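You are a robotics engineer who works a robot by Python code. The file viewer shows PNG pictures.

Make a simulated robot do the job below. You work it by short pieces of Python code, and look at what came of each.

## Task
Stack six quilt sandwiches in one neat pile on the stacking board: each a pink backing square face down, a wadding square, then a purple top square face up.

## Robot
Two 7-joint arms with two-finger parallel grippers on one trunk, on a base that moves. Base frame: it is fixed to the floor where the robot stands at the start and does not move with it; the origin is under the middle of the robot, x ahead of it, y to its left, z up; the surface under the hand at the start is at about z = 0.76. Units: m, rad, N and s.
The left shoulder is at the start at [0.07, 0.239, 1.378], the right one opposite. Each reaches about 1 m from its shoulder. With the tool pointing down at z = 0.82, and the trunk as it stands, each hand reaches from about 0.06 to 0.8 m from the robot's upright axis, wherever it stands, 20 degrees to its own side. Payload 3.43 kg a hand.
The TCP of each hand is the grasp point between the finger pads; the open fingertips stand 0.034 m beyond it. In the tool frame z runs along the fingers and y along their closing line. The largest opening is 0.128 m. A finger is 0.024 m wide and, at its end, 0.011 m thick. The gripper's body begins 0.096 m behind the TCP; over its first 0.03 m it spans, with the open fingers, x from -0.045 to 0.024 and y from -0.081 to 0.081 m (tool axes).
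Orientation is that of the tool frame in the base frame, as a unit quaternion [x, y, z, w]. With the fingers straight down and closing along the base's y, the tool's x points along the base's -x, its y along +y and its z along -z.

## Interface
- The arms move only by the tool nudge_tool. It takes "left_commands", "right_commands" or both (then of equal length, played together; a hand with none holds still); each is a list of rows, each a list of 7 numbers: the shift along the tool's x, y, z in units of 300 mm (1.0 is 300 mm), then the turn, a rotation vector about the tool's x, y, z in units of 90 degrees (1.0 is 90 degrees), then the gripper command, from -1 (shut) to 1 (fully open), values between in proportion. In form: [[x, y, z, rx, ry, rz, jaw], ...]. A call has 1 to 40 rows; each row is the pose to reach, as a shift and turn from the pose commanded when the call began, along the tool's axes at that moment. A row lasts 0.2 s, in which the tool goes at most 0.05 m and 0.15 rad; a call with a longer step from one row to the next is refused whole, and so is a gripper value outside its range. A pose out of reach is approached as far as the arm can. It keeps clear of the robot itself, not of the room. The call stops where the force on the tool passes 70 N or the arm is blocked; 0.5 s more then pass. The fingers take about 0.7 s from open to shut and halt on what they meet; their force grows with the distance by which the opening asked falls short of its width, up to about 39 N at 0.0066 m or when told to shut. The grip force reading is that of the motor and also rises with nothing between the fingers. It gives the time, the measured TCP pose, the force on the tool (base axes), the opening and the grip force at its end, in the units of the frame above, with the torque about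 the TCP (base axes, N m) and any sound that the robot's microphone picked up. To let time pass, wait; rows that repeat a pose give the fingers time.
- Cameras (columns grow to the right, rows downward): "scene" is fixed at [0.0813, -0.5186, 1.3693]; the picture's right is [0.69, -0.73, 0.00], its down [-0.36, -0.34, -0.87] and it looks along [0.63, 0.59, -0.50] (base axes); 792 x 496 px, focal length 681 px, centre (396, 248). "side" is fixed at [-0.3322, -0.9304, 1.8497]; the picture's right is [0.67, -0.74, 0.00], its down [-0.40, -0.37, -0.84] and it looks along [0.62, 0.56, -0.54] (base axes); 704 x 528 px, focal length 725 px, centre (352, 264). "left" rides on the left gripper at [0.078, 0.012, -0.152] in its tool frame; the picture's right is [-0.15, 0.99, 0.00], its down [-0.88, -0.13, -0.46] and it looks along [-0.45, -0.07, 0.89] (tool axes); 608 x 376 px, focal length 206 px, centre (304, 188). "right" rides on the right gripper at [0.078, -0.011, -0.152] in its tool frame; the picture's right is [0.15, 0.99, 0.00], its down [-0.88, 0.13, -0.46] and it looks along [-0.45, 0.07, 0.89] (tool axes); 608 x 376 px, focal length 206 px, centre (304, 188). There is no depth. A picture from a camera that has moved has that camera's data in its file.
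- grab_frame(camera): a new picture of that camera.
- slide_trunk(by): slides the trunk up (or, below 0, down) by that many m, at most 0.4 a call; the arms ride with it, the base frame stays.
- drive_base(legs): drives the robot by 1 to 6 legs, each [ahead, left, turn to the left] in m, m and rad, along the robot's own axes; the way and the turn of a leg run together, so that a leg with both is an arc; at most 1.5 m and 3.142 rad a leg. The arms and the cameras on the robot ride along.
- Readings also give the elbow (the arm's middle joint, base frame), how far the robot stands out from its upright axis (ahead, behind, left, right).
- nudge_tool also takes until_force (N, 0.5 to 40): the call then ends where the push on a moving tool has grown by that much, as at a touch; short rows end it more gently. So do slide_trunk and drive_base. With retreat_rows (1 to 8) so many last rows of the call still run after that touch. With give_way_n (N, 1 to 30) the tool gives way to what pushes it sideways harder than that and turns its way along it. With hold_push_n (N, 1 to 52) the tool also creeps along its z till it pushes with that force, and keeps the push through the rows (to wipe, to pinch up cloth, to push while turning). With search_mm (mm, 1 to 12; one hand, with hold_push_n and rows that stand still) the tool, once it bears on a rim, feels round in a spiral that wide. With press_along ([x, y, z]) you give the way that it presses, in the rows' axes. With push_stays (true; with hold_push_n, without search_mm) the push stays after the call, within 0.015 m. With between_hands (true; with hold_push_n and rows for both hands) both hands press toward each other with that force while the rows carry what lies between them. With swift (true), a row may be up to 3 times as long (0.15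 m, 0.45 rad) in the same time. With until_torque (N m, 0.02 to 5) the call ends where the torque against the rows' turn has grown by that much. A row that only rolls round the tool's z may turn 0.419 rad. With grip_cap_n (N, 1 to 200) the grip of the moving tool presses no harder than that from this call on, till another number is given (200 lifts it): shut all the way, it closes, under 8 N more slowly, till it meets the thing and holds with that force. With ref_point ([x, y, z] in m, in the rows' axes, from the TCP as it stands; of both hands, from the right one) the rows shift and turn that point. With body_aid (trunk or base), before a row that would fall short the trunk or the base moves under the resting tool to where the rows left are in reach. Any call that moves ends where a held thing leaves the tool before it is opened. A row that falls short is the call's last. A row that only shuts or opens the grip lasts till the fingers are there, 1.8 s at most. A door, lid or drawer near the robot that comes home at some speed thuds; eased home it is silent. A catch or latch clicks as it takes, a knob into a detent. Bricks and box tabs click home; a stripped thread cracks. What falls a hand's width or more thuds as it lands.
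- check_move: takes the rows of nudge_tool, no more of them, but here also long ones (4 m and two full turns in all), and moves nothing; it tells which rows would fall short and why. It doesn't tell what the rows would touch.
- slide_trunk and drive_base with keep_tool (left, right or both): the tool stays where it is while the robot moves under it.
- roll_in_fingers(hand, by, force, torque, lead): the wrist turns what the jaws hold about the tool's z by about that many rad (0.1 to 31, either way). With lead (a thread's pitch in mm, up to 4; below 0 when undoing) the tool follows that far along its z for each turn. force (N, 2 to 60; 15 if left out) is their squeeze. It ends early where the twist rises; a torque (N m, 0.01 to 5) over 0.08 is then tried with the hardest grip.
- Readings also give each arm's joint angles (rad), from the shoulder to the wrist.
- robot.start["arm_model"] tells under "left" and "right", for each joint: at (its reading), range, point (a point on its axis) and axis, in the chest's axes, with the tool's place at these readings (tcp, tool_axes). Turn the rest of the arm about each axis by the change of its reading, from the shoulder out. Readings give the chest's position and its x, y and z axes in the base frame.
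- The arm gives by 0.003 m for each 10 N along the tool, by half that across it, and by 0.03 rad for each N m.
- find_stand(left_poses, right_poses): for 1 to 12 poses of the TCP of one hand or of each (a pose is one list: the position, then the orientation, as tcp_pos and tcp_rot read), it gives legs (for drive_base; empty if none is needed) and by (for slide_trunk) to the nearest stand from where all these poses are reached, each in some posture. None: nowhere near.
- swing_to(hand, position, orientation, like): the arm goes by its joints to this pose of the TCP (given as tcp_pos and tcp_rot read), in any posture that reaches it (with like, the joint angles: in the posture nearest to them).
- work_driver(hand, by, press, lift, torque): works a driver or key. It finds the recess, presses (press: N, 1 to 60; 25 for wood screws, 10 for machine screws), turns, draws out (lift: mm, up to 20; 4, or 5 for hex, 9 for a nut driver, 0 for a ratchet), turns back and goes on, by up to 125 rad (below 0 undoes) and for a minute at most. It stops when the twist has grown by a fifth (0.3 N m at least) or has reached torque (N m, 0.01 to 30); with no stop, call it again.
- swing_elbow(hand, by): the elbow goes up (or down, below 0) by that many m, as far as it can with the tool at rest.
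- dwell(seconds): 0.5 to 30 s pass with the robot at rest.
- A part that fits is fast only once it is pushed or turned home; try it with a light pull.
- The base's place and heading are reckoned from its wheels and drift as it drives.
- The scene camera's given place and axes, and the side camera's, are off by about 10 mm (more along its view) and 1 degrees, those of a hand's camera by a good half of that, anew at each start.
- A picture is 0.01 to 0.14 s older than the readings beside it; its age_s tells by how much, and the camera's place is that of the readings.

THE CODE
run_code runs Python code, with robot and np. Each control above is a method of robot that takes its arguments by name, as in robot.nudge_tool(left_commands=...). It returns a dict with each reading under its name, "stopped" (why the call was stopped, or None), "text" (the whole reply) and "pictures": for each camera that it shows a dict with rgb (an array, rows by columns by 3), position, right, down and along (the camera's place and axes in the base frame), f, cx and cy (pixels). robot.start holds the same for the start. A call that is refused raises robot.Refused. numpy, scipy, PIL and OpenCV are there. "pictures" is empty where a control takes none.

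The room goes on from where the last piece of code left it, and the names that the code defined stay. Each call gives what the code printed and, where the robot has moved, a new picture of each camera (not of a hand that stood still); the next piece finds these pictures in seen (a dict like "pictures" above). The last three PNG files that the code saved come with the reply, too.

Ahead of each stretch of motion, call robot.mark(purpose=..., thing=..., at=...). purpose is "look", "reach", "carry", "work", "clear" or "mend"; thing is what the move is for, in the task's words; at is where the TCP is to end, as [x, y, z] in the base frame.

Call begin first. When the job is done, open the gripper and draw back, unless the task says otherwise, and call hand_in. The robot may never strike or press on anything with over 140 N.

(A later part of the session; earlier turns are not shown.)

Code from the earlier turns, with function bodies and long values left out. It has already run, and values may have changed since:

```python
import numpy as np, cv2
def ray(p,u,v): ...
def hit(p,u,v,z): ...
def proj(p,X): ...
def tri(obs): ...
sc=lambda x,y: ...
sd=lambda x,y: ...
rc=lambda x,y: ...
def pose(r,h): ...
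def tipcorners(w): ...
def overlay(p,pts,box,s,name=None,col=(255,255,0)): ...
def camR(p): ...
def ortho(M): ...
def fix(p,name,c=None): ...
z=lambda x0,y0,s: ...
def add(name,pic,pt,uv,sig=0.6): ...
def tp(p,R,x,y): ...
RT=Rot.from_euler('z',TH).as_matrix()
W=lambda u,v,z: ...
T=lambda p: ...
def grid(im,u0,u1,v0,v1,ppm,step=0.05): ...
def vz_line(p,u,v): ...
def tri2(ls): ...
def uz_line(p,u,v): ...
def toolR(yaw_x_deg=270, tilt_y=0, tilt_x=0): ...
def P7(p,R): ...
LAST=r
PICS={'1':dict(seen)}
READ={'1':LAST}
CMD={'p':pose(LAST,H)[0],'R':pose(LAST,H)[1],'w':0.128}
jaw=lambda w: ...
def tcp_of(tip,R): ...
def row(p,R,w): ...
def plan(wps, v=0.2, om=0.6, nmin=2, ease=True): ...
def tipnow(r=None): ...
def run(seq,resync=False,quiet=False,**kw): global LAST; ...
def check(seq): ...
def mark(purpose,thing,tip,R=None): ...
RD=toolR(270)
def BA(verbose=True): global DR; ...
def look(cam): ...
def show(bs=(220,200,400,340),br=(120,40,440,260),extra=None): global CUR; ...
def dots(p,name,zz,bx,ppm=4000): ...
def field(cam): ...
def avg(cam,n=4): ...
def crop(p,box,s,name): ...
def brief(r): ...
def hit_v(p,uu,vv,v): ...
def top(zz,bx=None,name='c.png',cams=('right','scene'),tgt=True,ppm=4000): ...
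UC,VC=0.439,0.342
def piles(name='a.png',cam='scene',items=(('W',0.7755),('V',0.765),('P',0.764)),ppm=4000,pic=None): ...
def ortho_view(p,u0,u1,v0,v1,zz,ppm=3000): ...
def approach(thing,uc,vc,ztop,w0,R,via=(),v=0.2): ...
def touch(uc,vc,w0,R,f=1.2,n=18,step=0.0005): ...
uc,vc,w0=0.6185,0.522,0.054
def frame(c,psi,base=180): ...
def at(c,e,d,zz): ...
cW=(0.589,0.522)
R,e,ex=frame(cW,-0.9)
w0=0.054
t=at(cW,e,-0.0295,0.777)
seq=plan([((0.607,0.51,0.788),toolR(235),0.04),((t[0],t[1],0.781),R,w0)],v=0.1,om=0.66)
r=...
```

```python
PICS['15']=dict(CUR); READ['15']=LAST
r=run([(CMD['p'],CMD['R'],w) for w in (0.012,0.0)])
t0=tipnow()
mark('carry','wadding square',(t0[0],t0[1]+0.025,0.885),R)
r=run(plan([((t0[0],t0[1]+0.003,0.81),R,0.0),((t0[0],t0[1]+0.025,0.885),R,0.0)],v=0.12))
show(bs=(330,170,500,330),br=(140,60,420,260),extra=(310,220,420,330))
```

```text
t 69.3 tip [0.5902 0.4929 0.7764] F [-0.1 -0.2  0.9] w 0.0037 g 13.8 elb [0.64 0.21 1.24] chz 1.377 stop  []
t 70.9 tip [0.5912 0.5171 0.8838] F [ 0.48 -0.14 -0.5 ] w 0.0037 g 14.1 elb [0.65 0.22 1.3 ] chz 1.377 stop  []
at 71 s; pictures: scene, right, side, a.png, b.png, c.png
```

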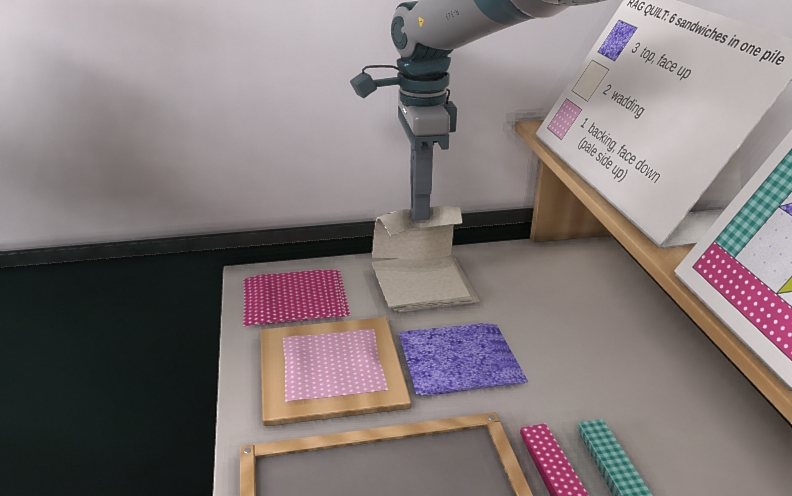

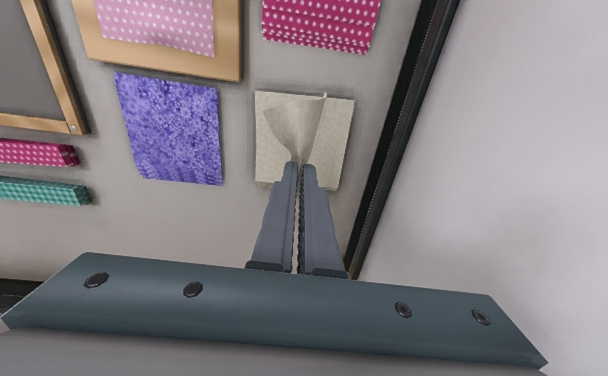

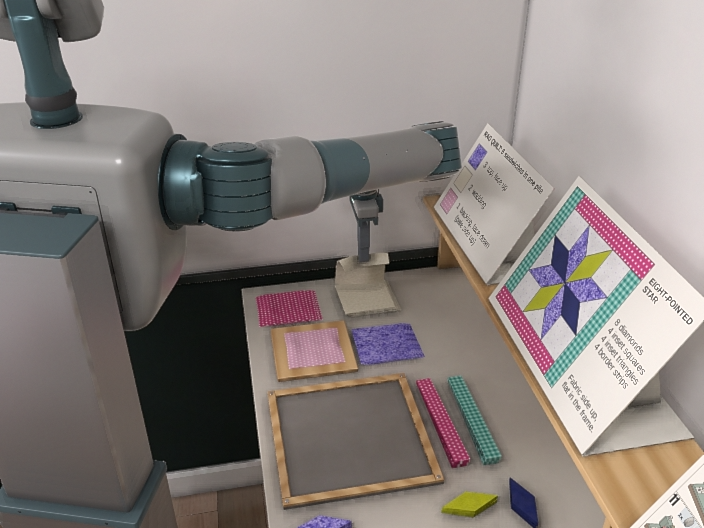

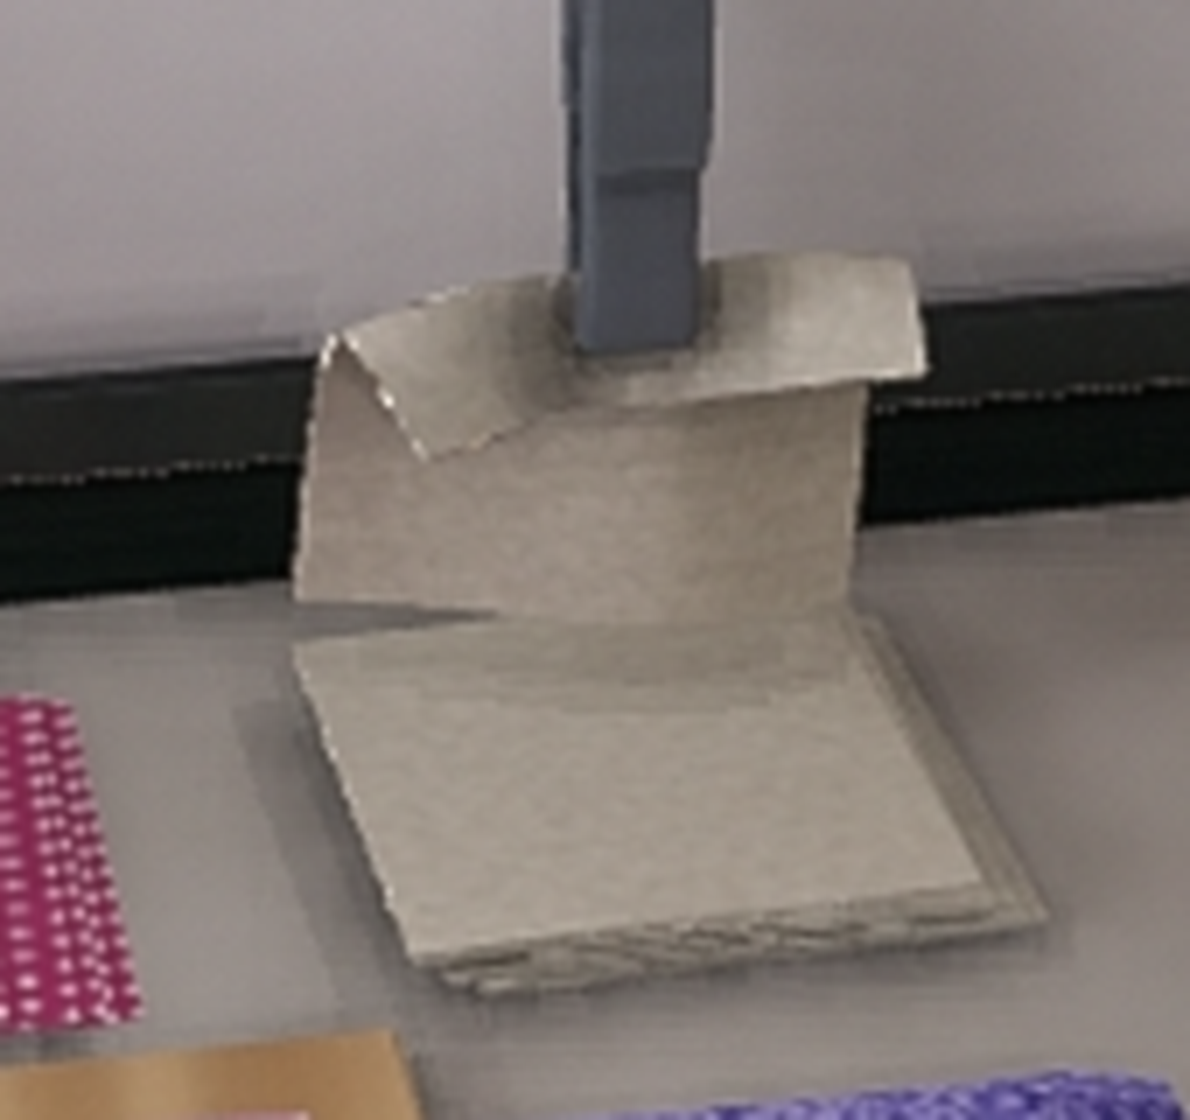

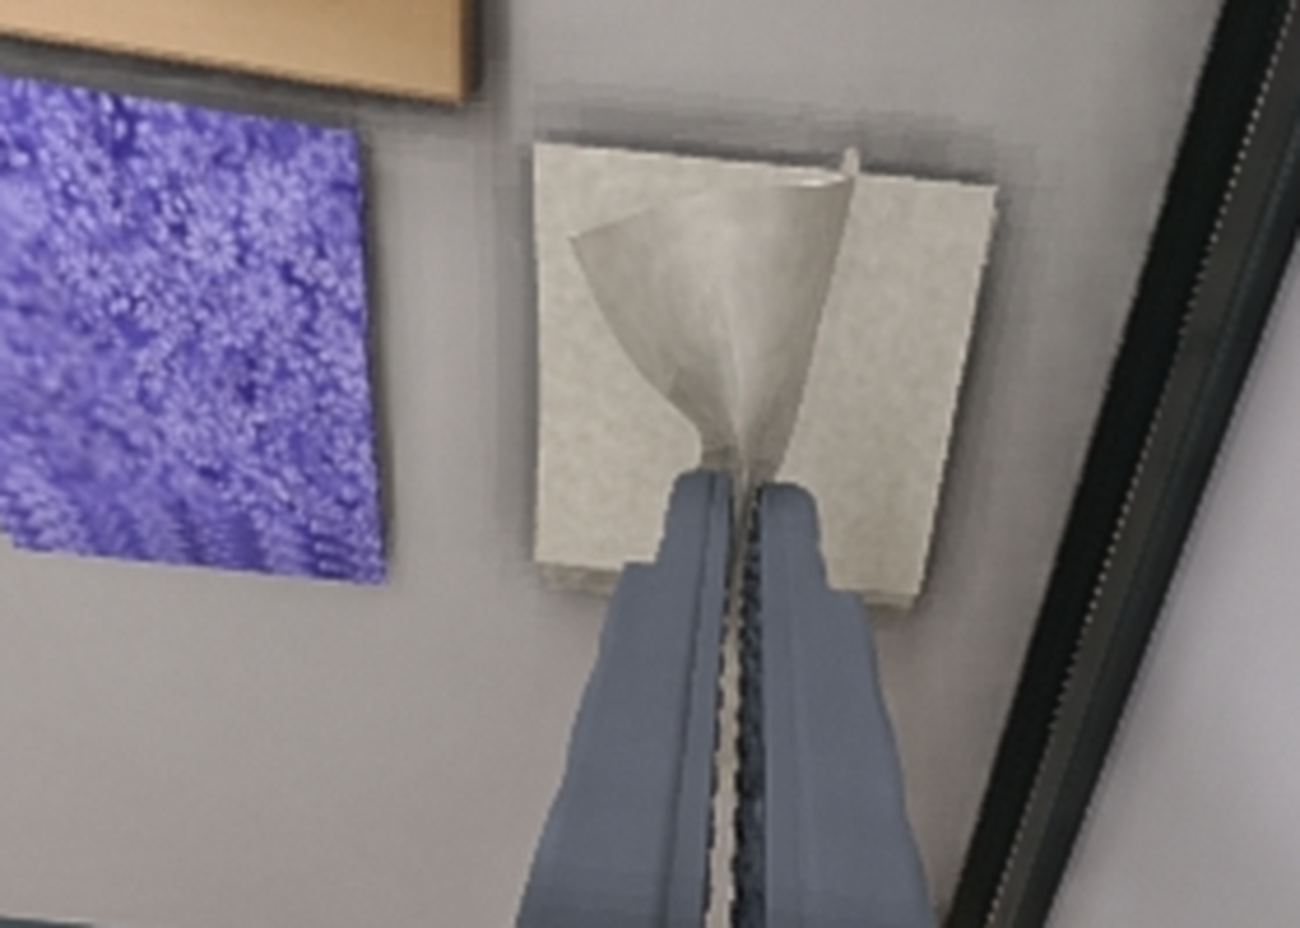

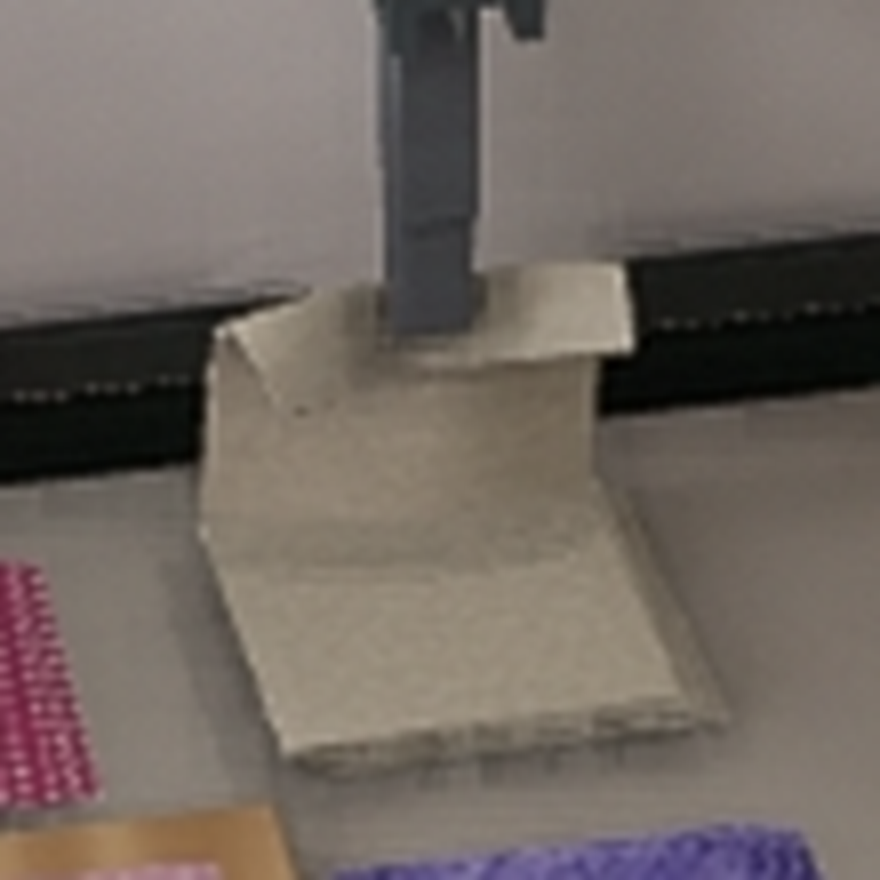

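```python
PICS['16']=dict(CUR); READ['16']=LAST
Sc=fix(CUR['scene'],'scene');Rc=fix(CUR['right'],'right'); q=z(330,170,7); qr=z(140,60,1300/280)
for nm,a,b in (('long corner',(295,600),(852,150)),('flap corner',(425,460),(571,239))):
    x,er=tri([(Sc,*q(*a)),(Rc,*qr(*b))]); print(nm,(T(x)-tipnow()).round(4),er)
C=(UC,VC); PSI=-0.7
R,e,ex=frame(C,PSI); ZS=0.772
wps=[((0.52,0.45,0.893),R,0),(at(C,e,0.058,ZS+0.105),R,0),(at(C,e,0.052,ZS+0.086),R,0)]
seq=plan(wps,v=0.16)
for d,h in ((0.045,0.069),(0.030,0.050),(0.012,0.032),(-0.004,0.019),(-0.014,0.012),(-0.0165,0.008)):
    seq.append((tcp_of(at(C,e,d,ZS+h),R),R,0))
print(check(seq))
mark('carry','wadding square',at(C,e,-0.0165,ZS+0.008),R)
r=run(seq)
show(bs=(240,280,430,440),br=(160,40,460,260)); top(0.774)
```

```text
long corner [-0.0691  0.0161 -0.0721] [array([ 0.7, -0. ]), array([ 0.3, -1.1])]
flap corner [-0.0498 -0.0372 -0.0082] [array([ 0.9, -0.2]), array([ 0.3, -1.7])]
every row is in reach
t 74.9 tip [0.44   0.3262 0.7809] F [-0.12  0.66  0.9 ] w 0.0037 g 13.6 elb [0.67 0.16 1.24] chz 1.3771 stop  []
at 75 s; pictures: scene, right, side, a.png, b.png, c.png
```

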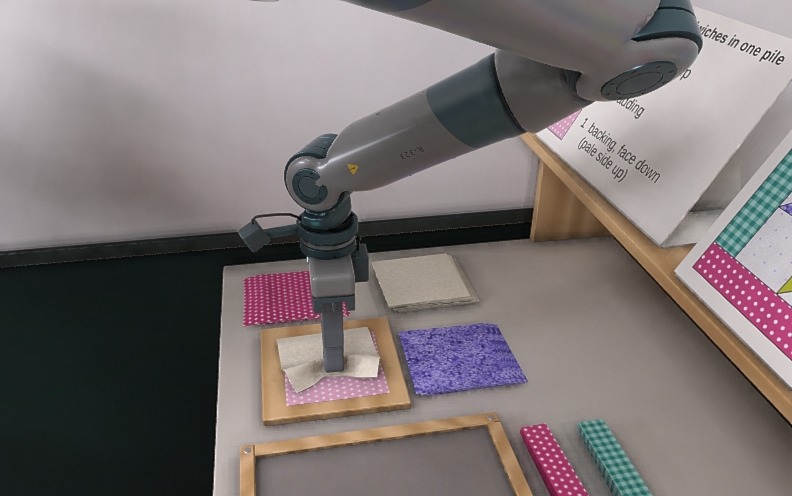

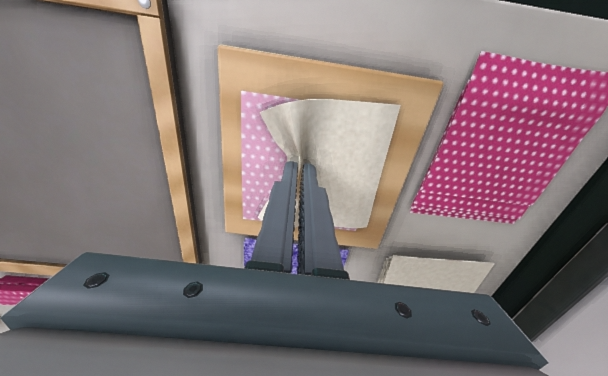

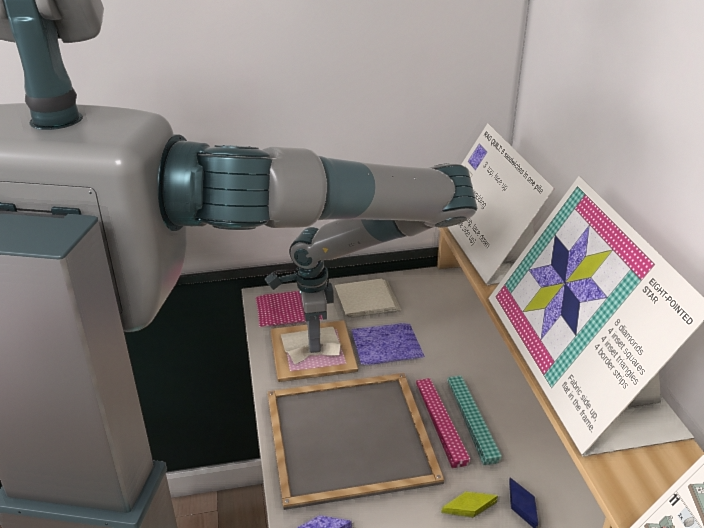

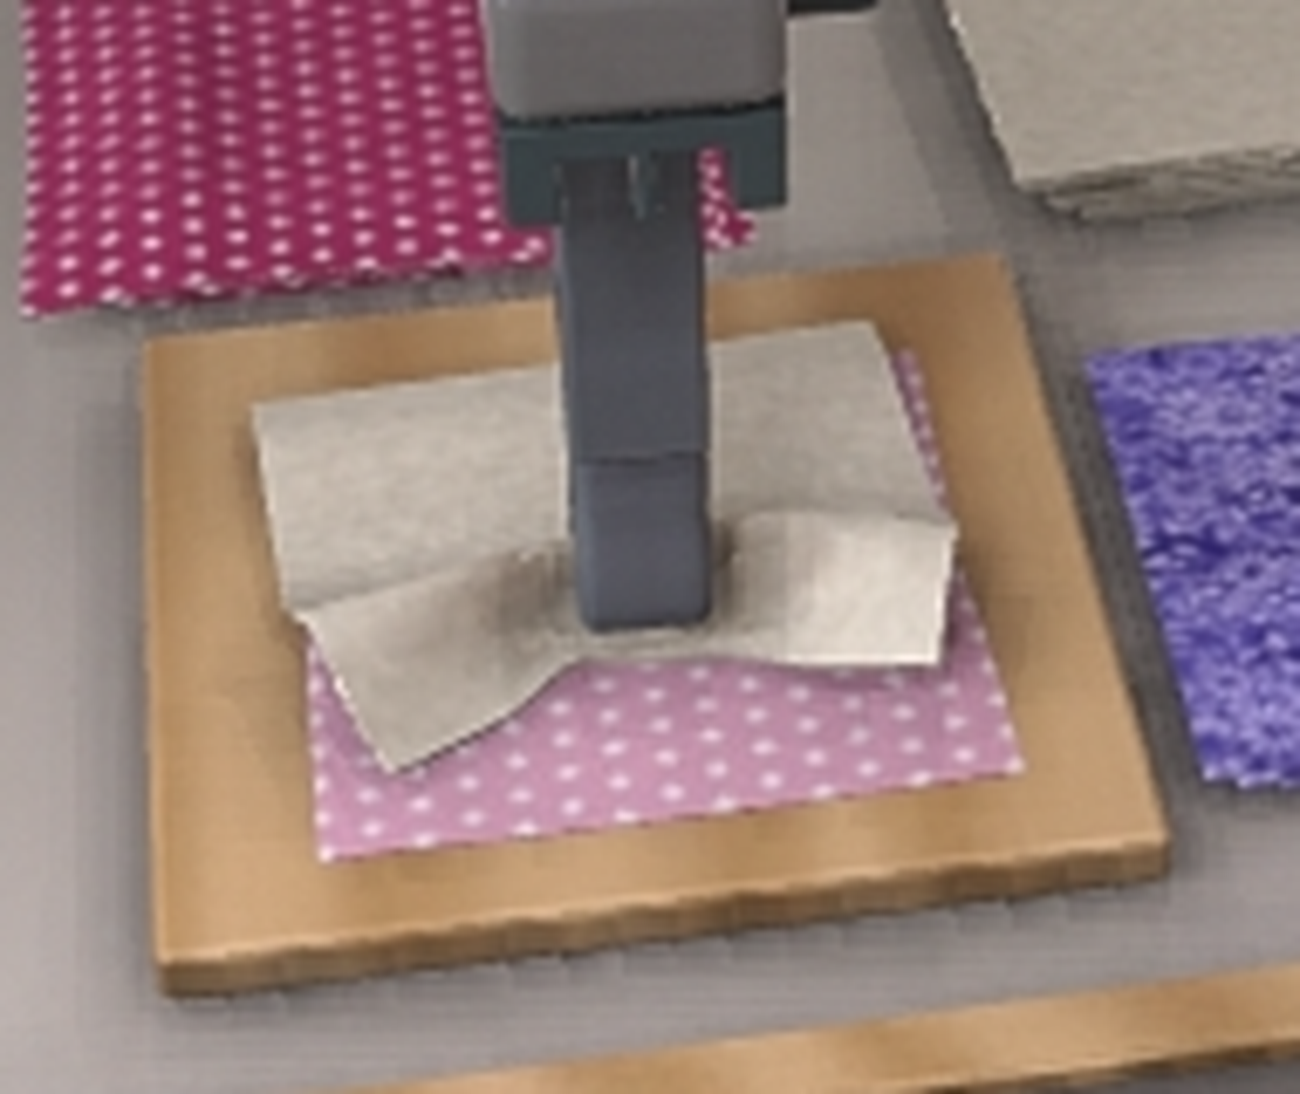

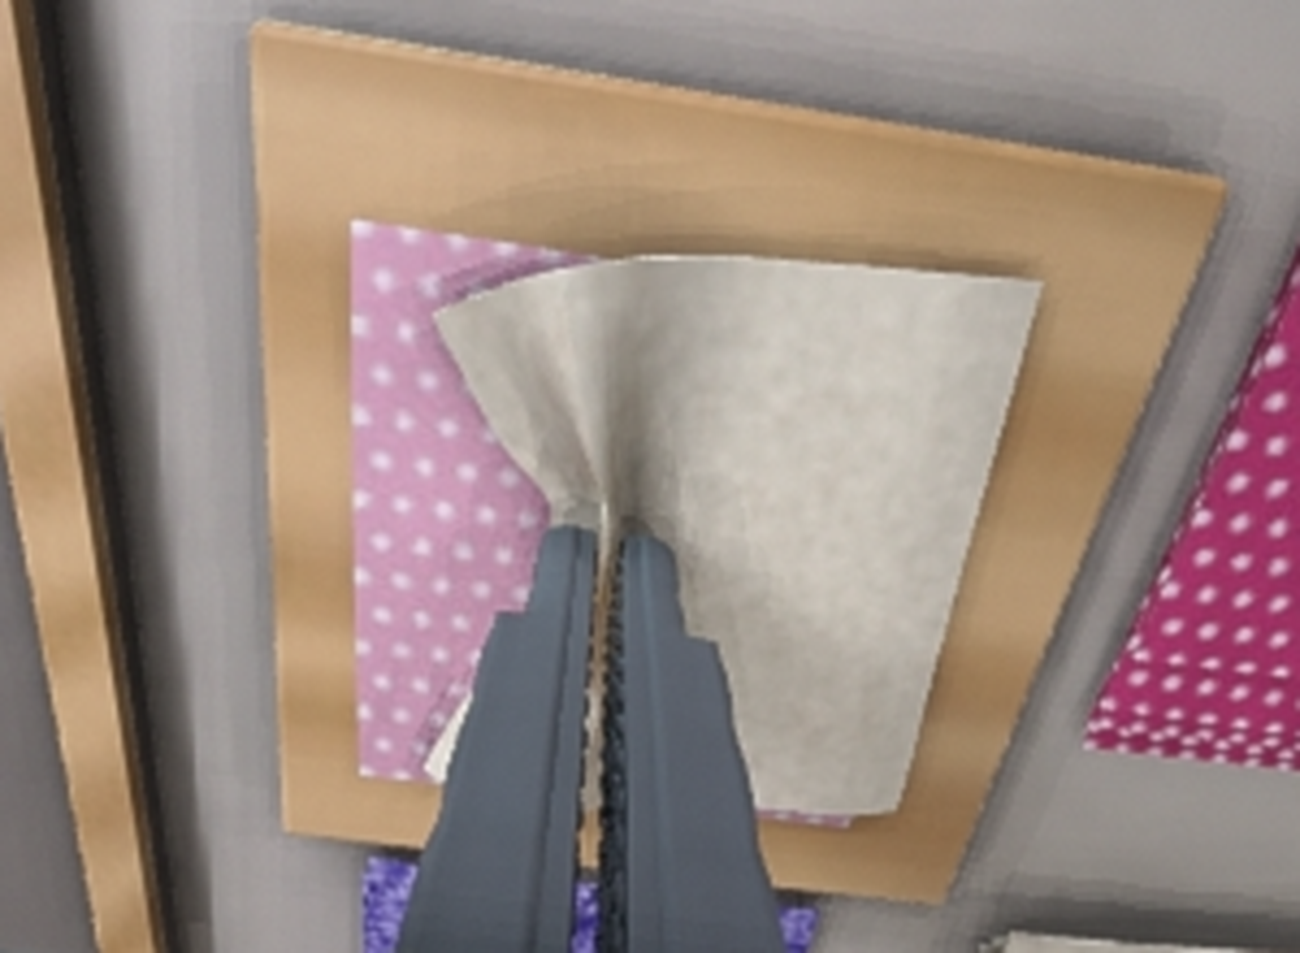

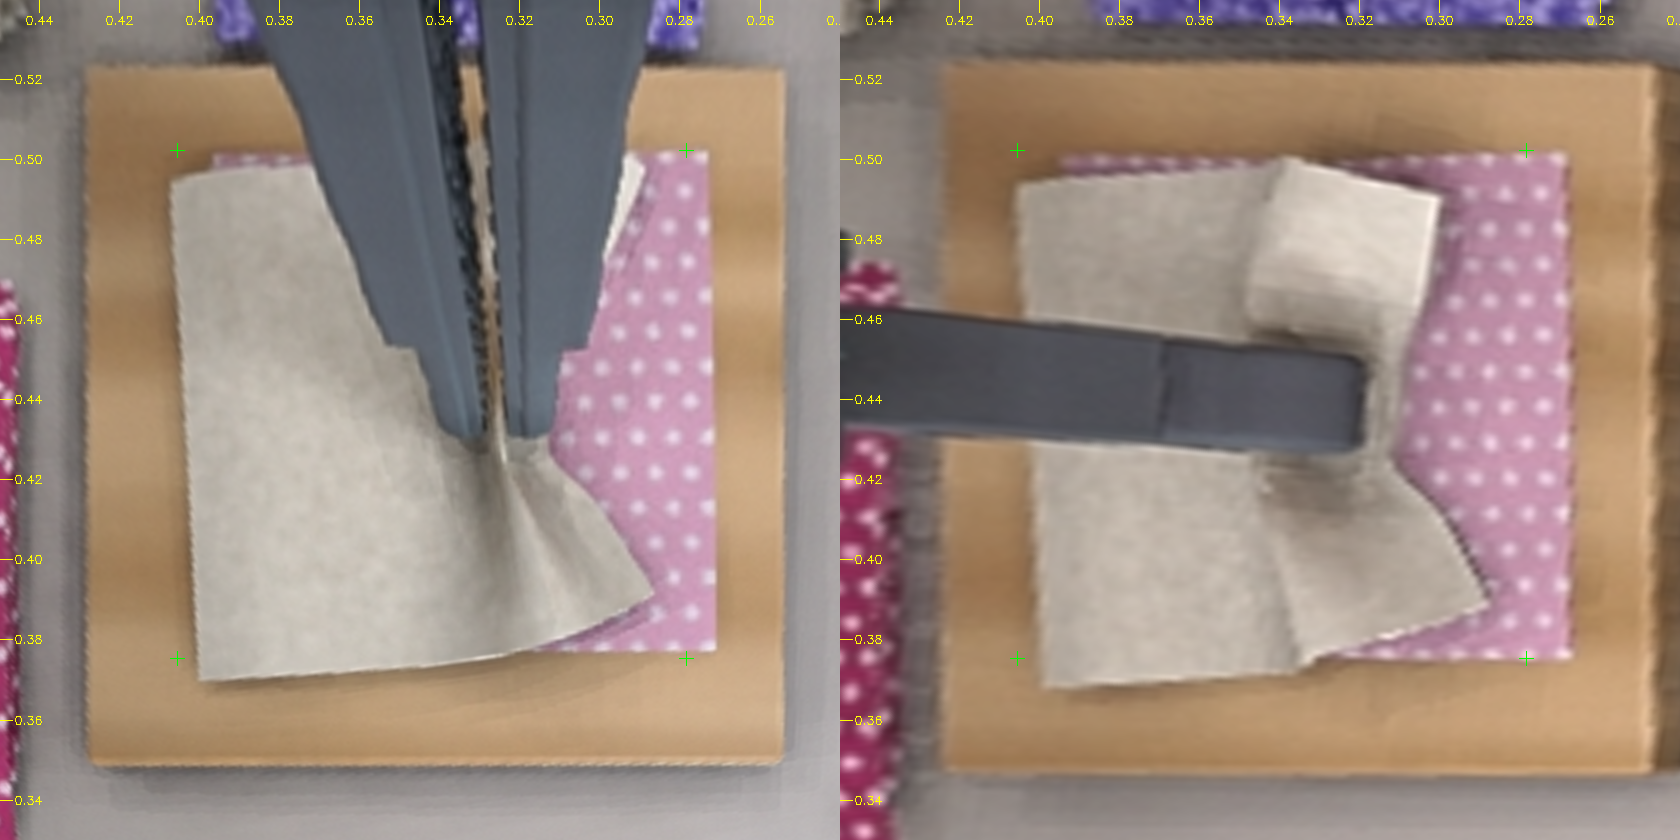

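```python
PICS['17']=dict(CUR); READ['17']=LAST
UC,VC=0.4395,0.334
R0_=CMD['R']; R=toolR(180-3.4); ZS=0.772
mark('mend','wadding square',(0.4433,0.320,ZS+0.007),R)
pts=[((0.4395,0.330,ZS+0.024),R0_),((0.4395,0.341,ZS+0.042),R0_),((0.441,0.352,ZS+0.056),toolR(178)),((0.443,0.346,ZS+0.056),R),((0.4433,0.335,ZS+0.044),R),((0.4433,0.326,ZS+0.029),R),((0.4433,0.3215,ZS+0.016),R),((0.4433,0.320,ZS+0.007),R)]
r=run([(tcp_of(t,Q),Q,0) for t,Q in pts])
show(bs=(240,280,430,440),br=(160,40,460,260)); top(0.7735)
```

```text
t 77.1 tip [0.4418 0.3197 0.7794] F [ 0.02  0.14 -0.3 ] w 0.0037 g 13.9 elb [0.67 0.15 1.24] chz 1.3761 stop  []
at 77 s; pictures: scene, right, side, a.png, b.png, c.png
```

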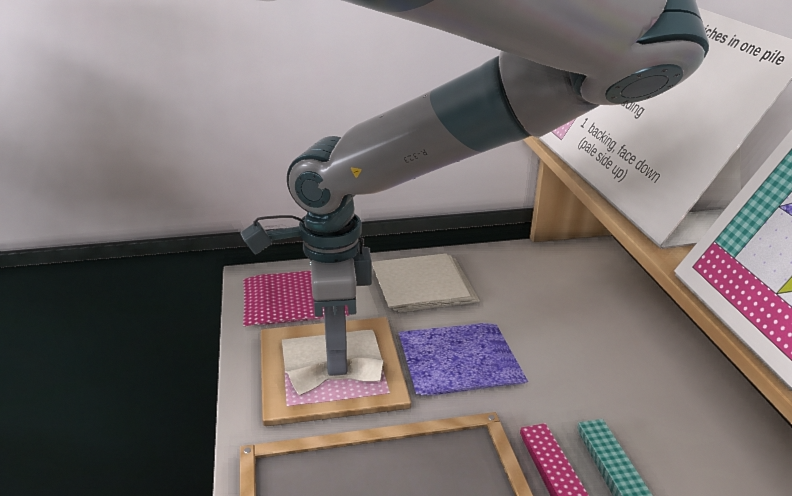

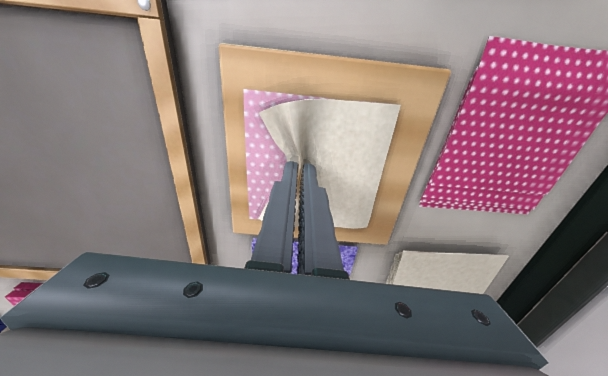

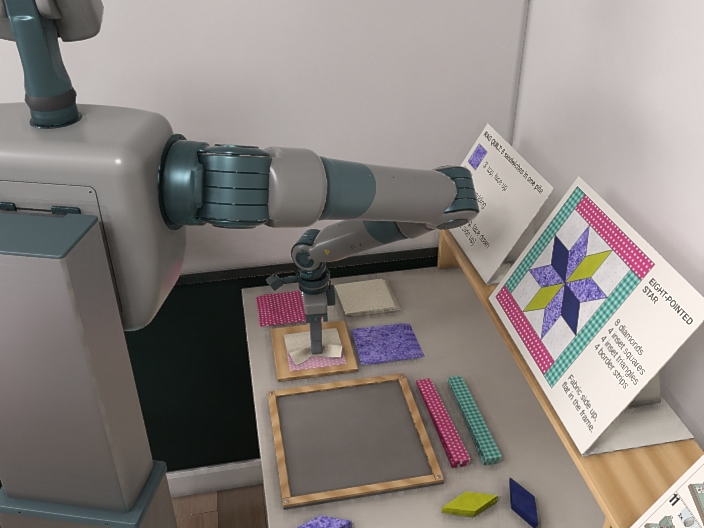

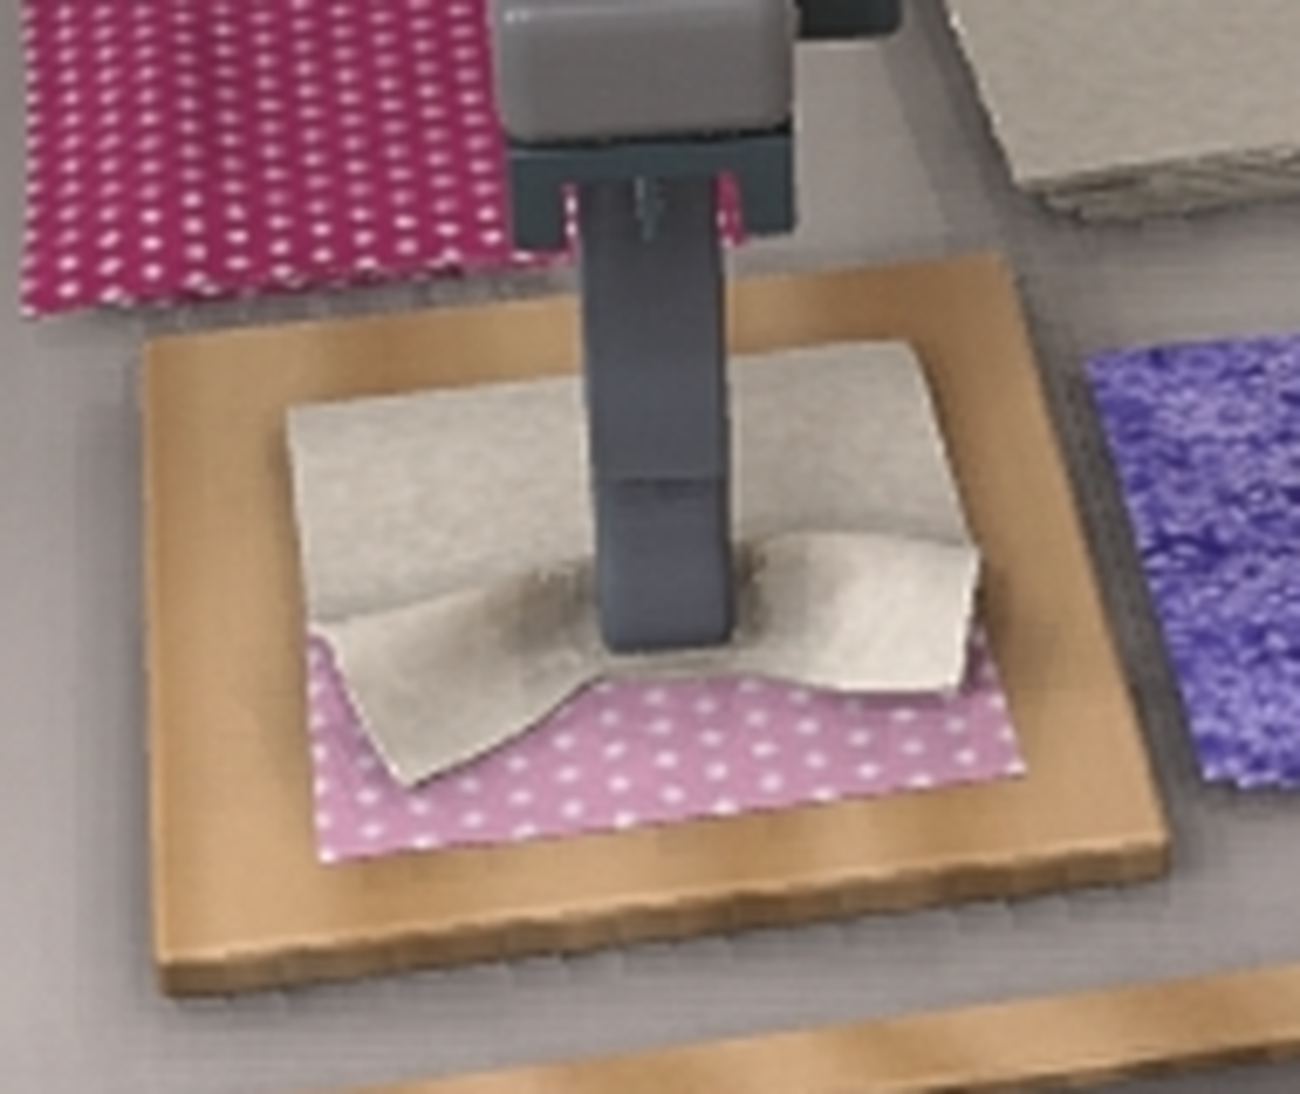

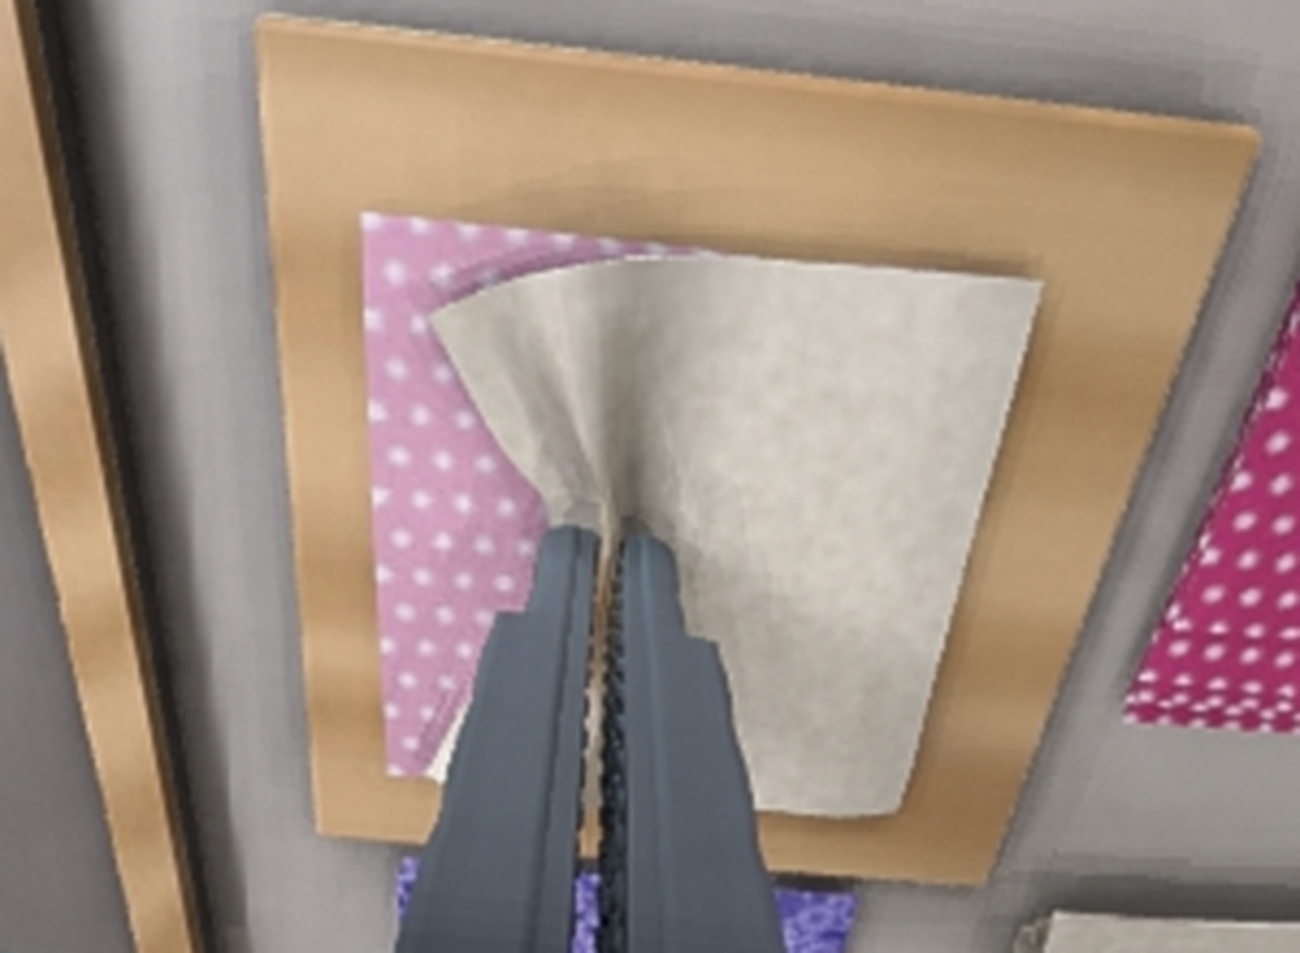

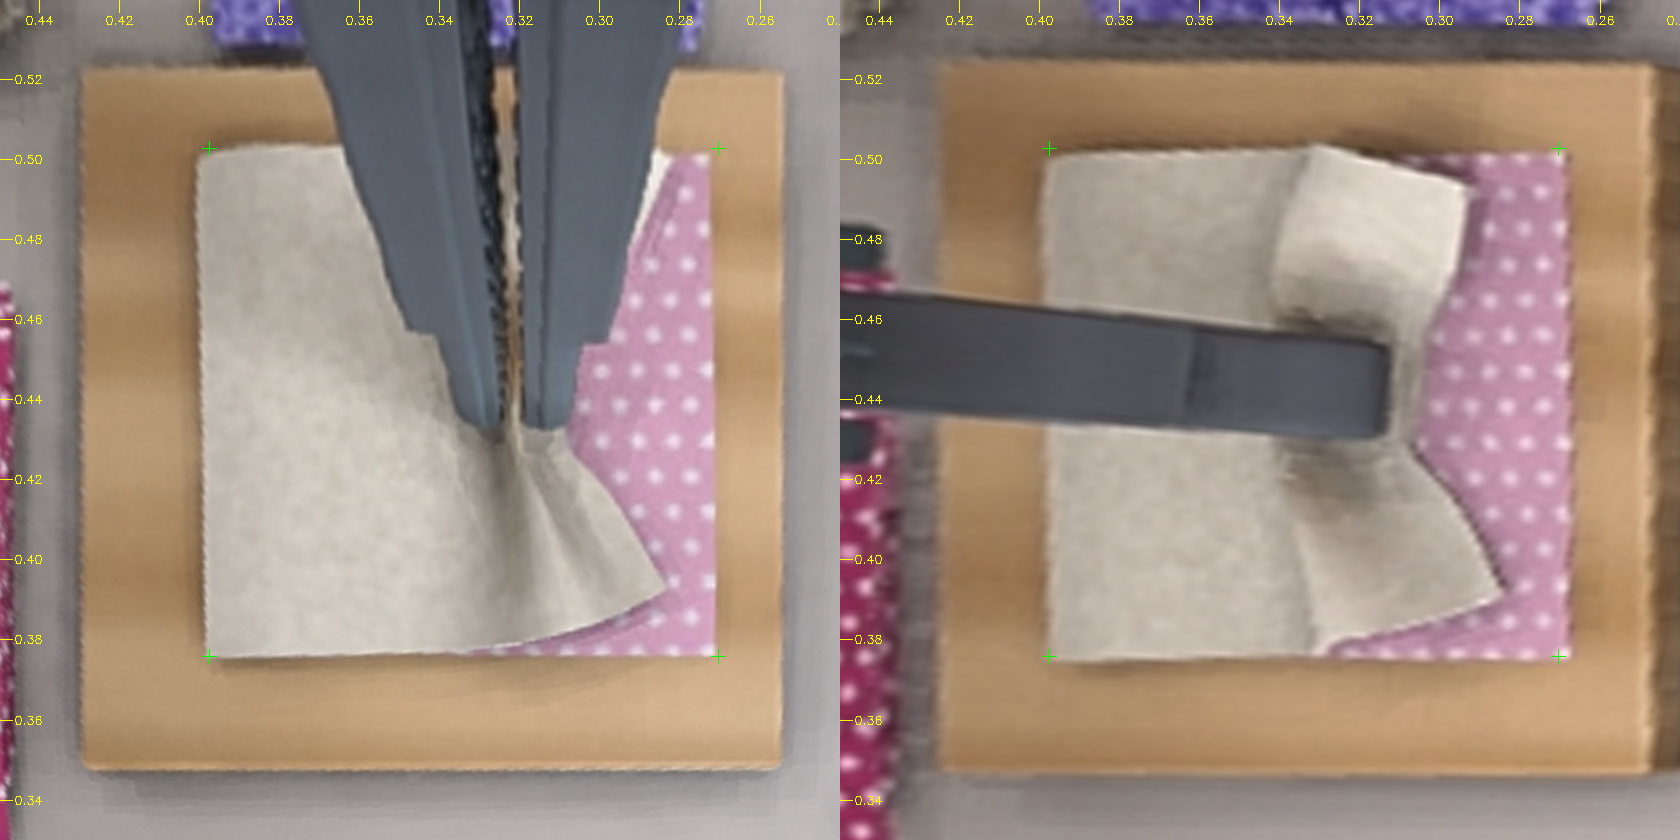

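```python
PICS['18']=dict(CUR); READ['18']=LAST
t0=T(CMD['p']+0.034*CMD['R'][:,2]); R=CMD['R']; e=T(R[:,1])[:2]
mark('clear','wadding square',at(t0,e,-0.026,0.80),R)
seq=[(tcp_of(at(t0,e,-max(w-0.004,0)/2,zz),R),R,w) for w,zz in ((0.0,0.7765),(0.014,0.776),(0.028,0.776),(0.042,0.776),(0.054,0.778),(0.054,0.80))]
r=run(seq)
show(bs=(240,280,430,440),br=(160,40,460,260)); top(0.7735)
```

```text
t 79.0 tip [0.4417 0.2961 0.7999] F [-0.44 -0.08 -0.6 ] w 0.0539 g 0.1 elb [0.68 0.13 1.24] chz 1.3761 stop  []
at 79 s; pictures: scene, right, side, a.png, b.png, c.png
```

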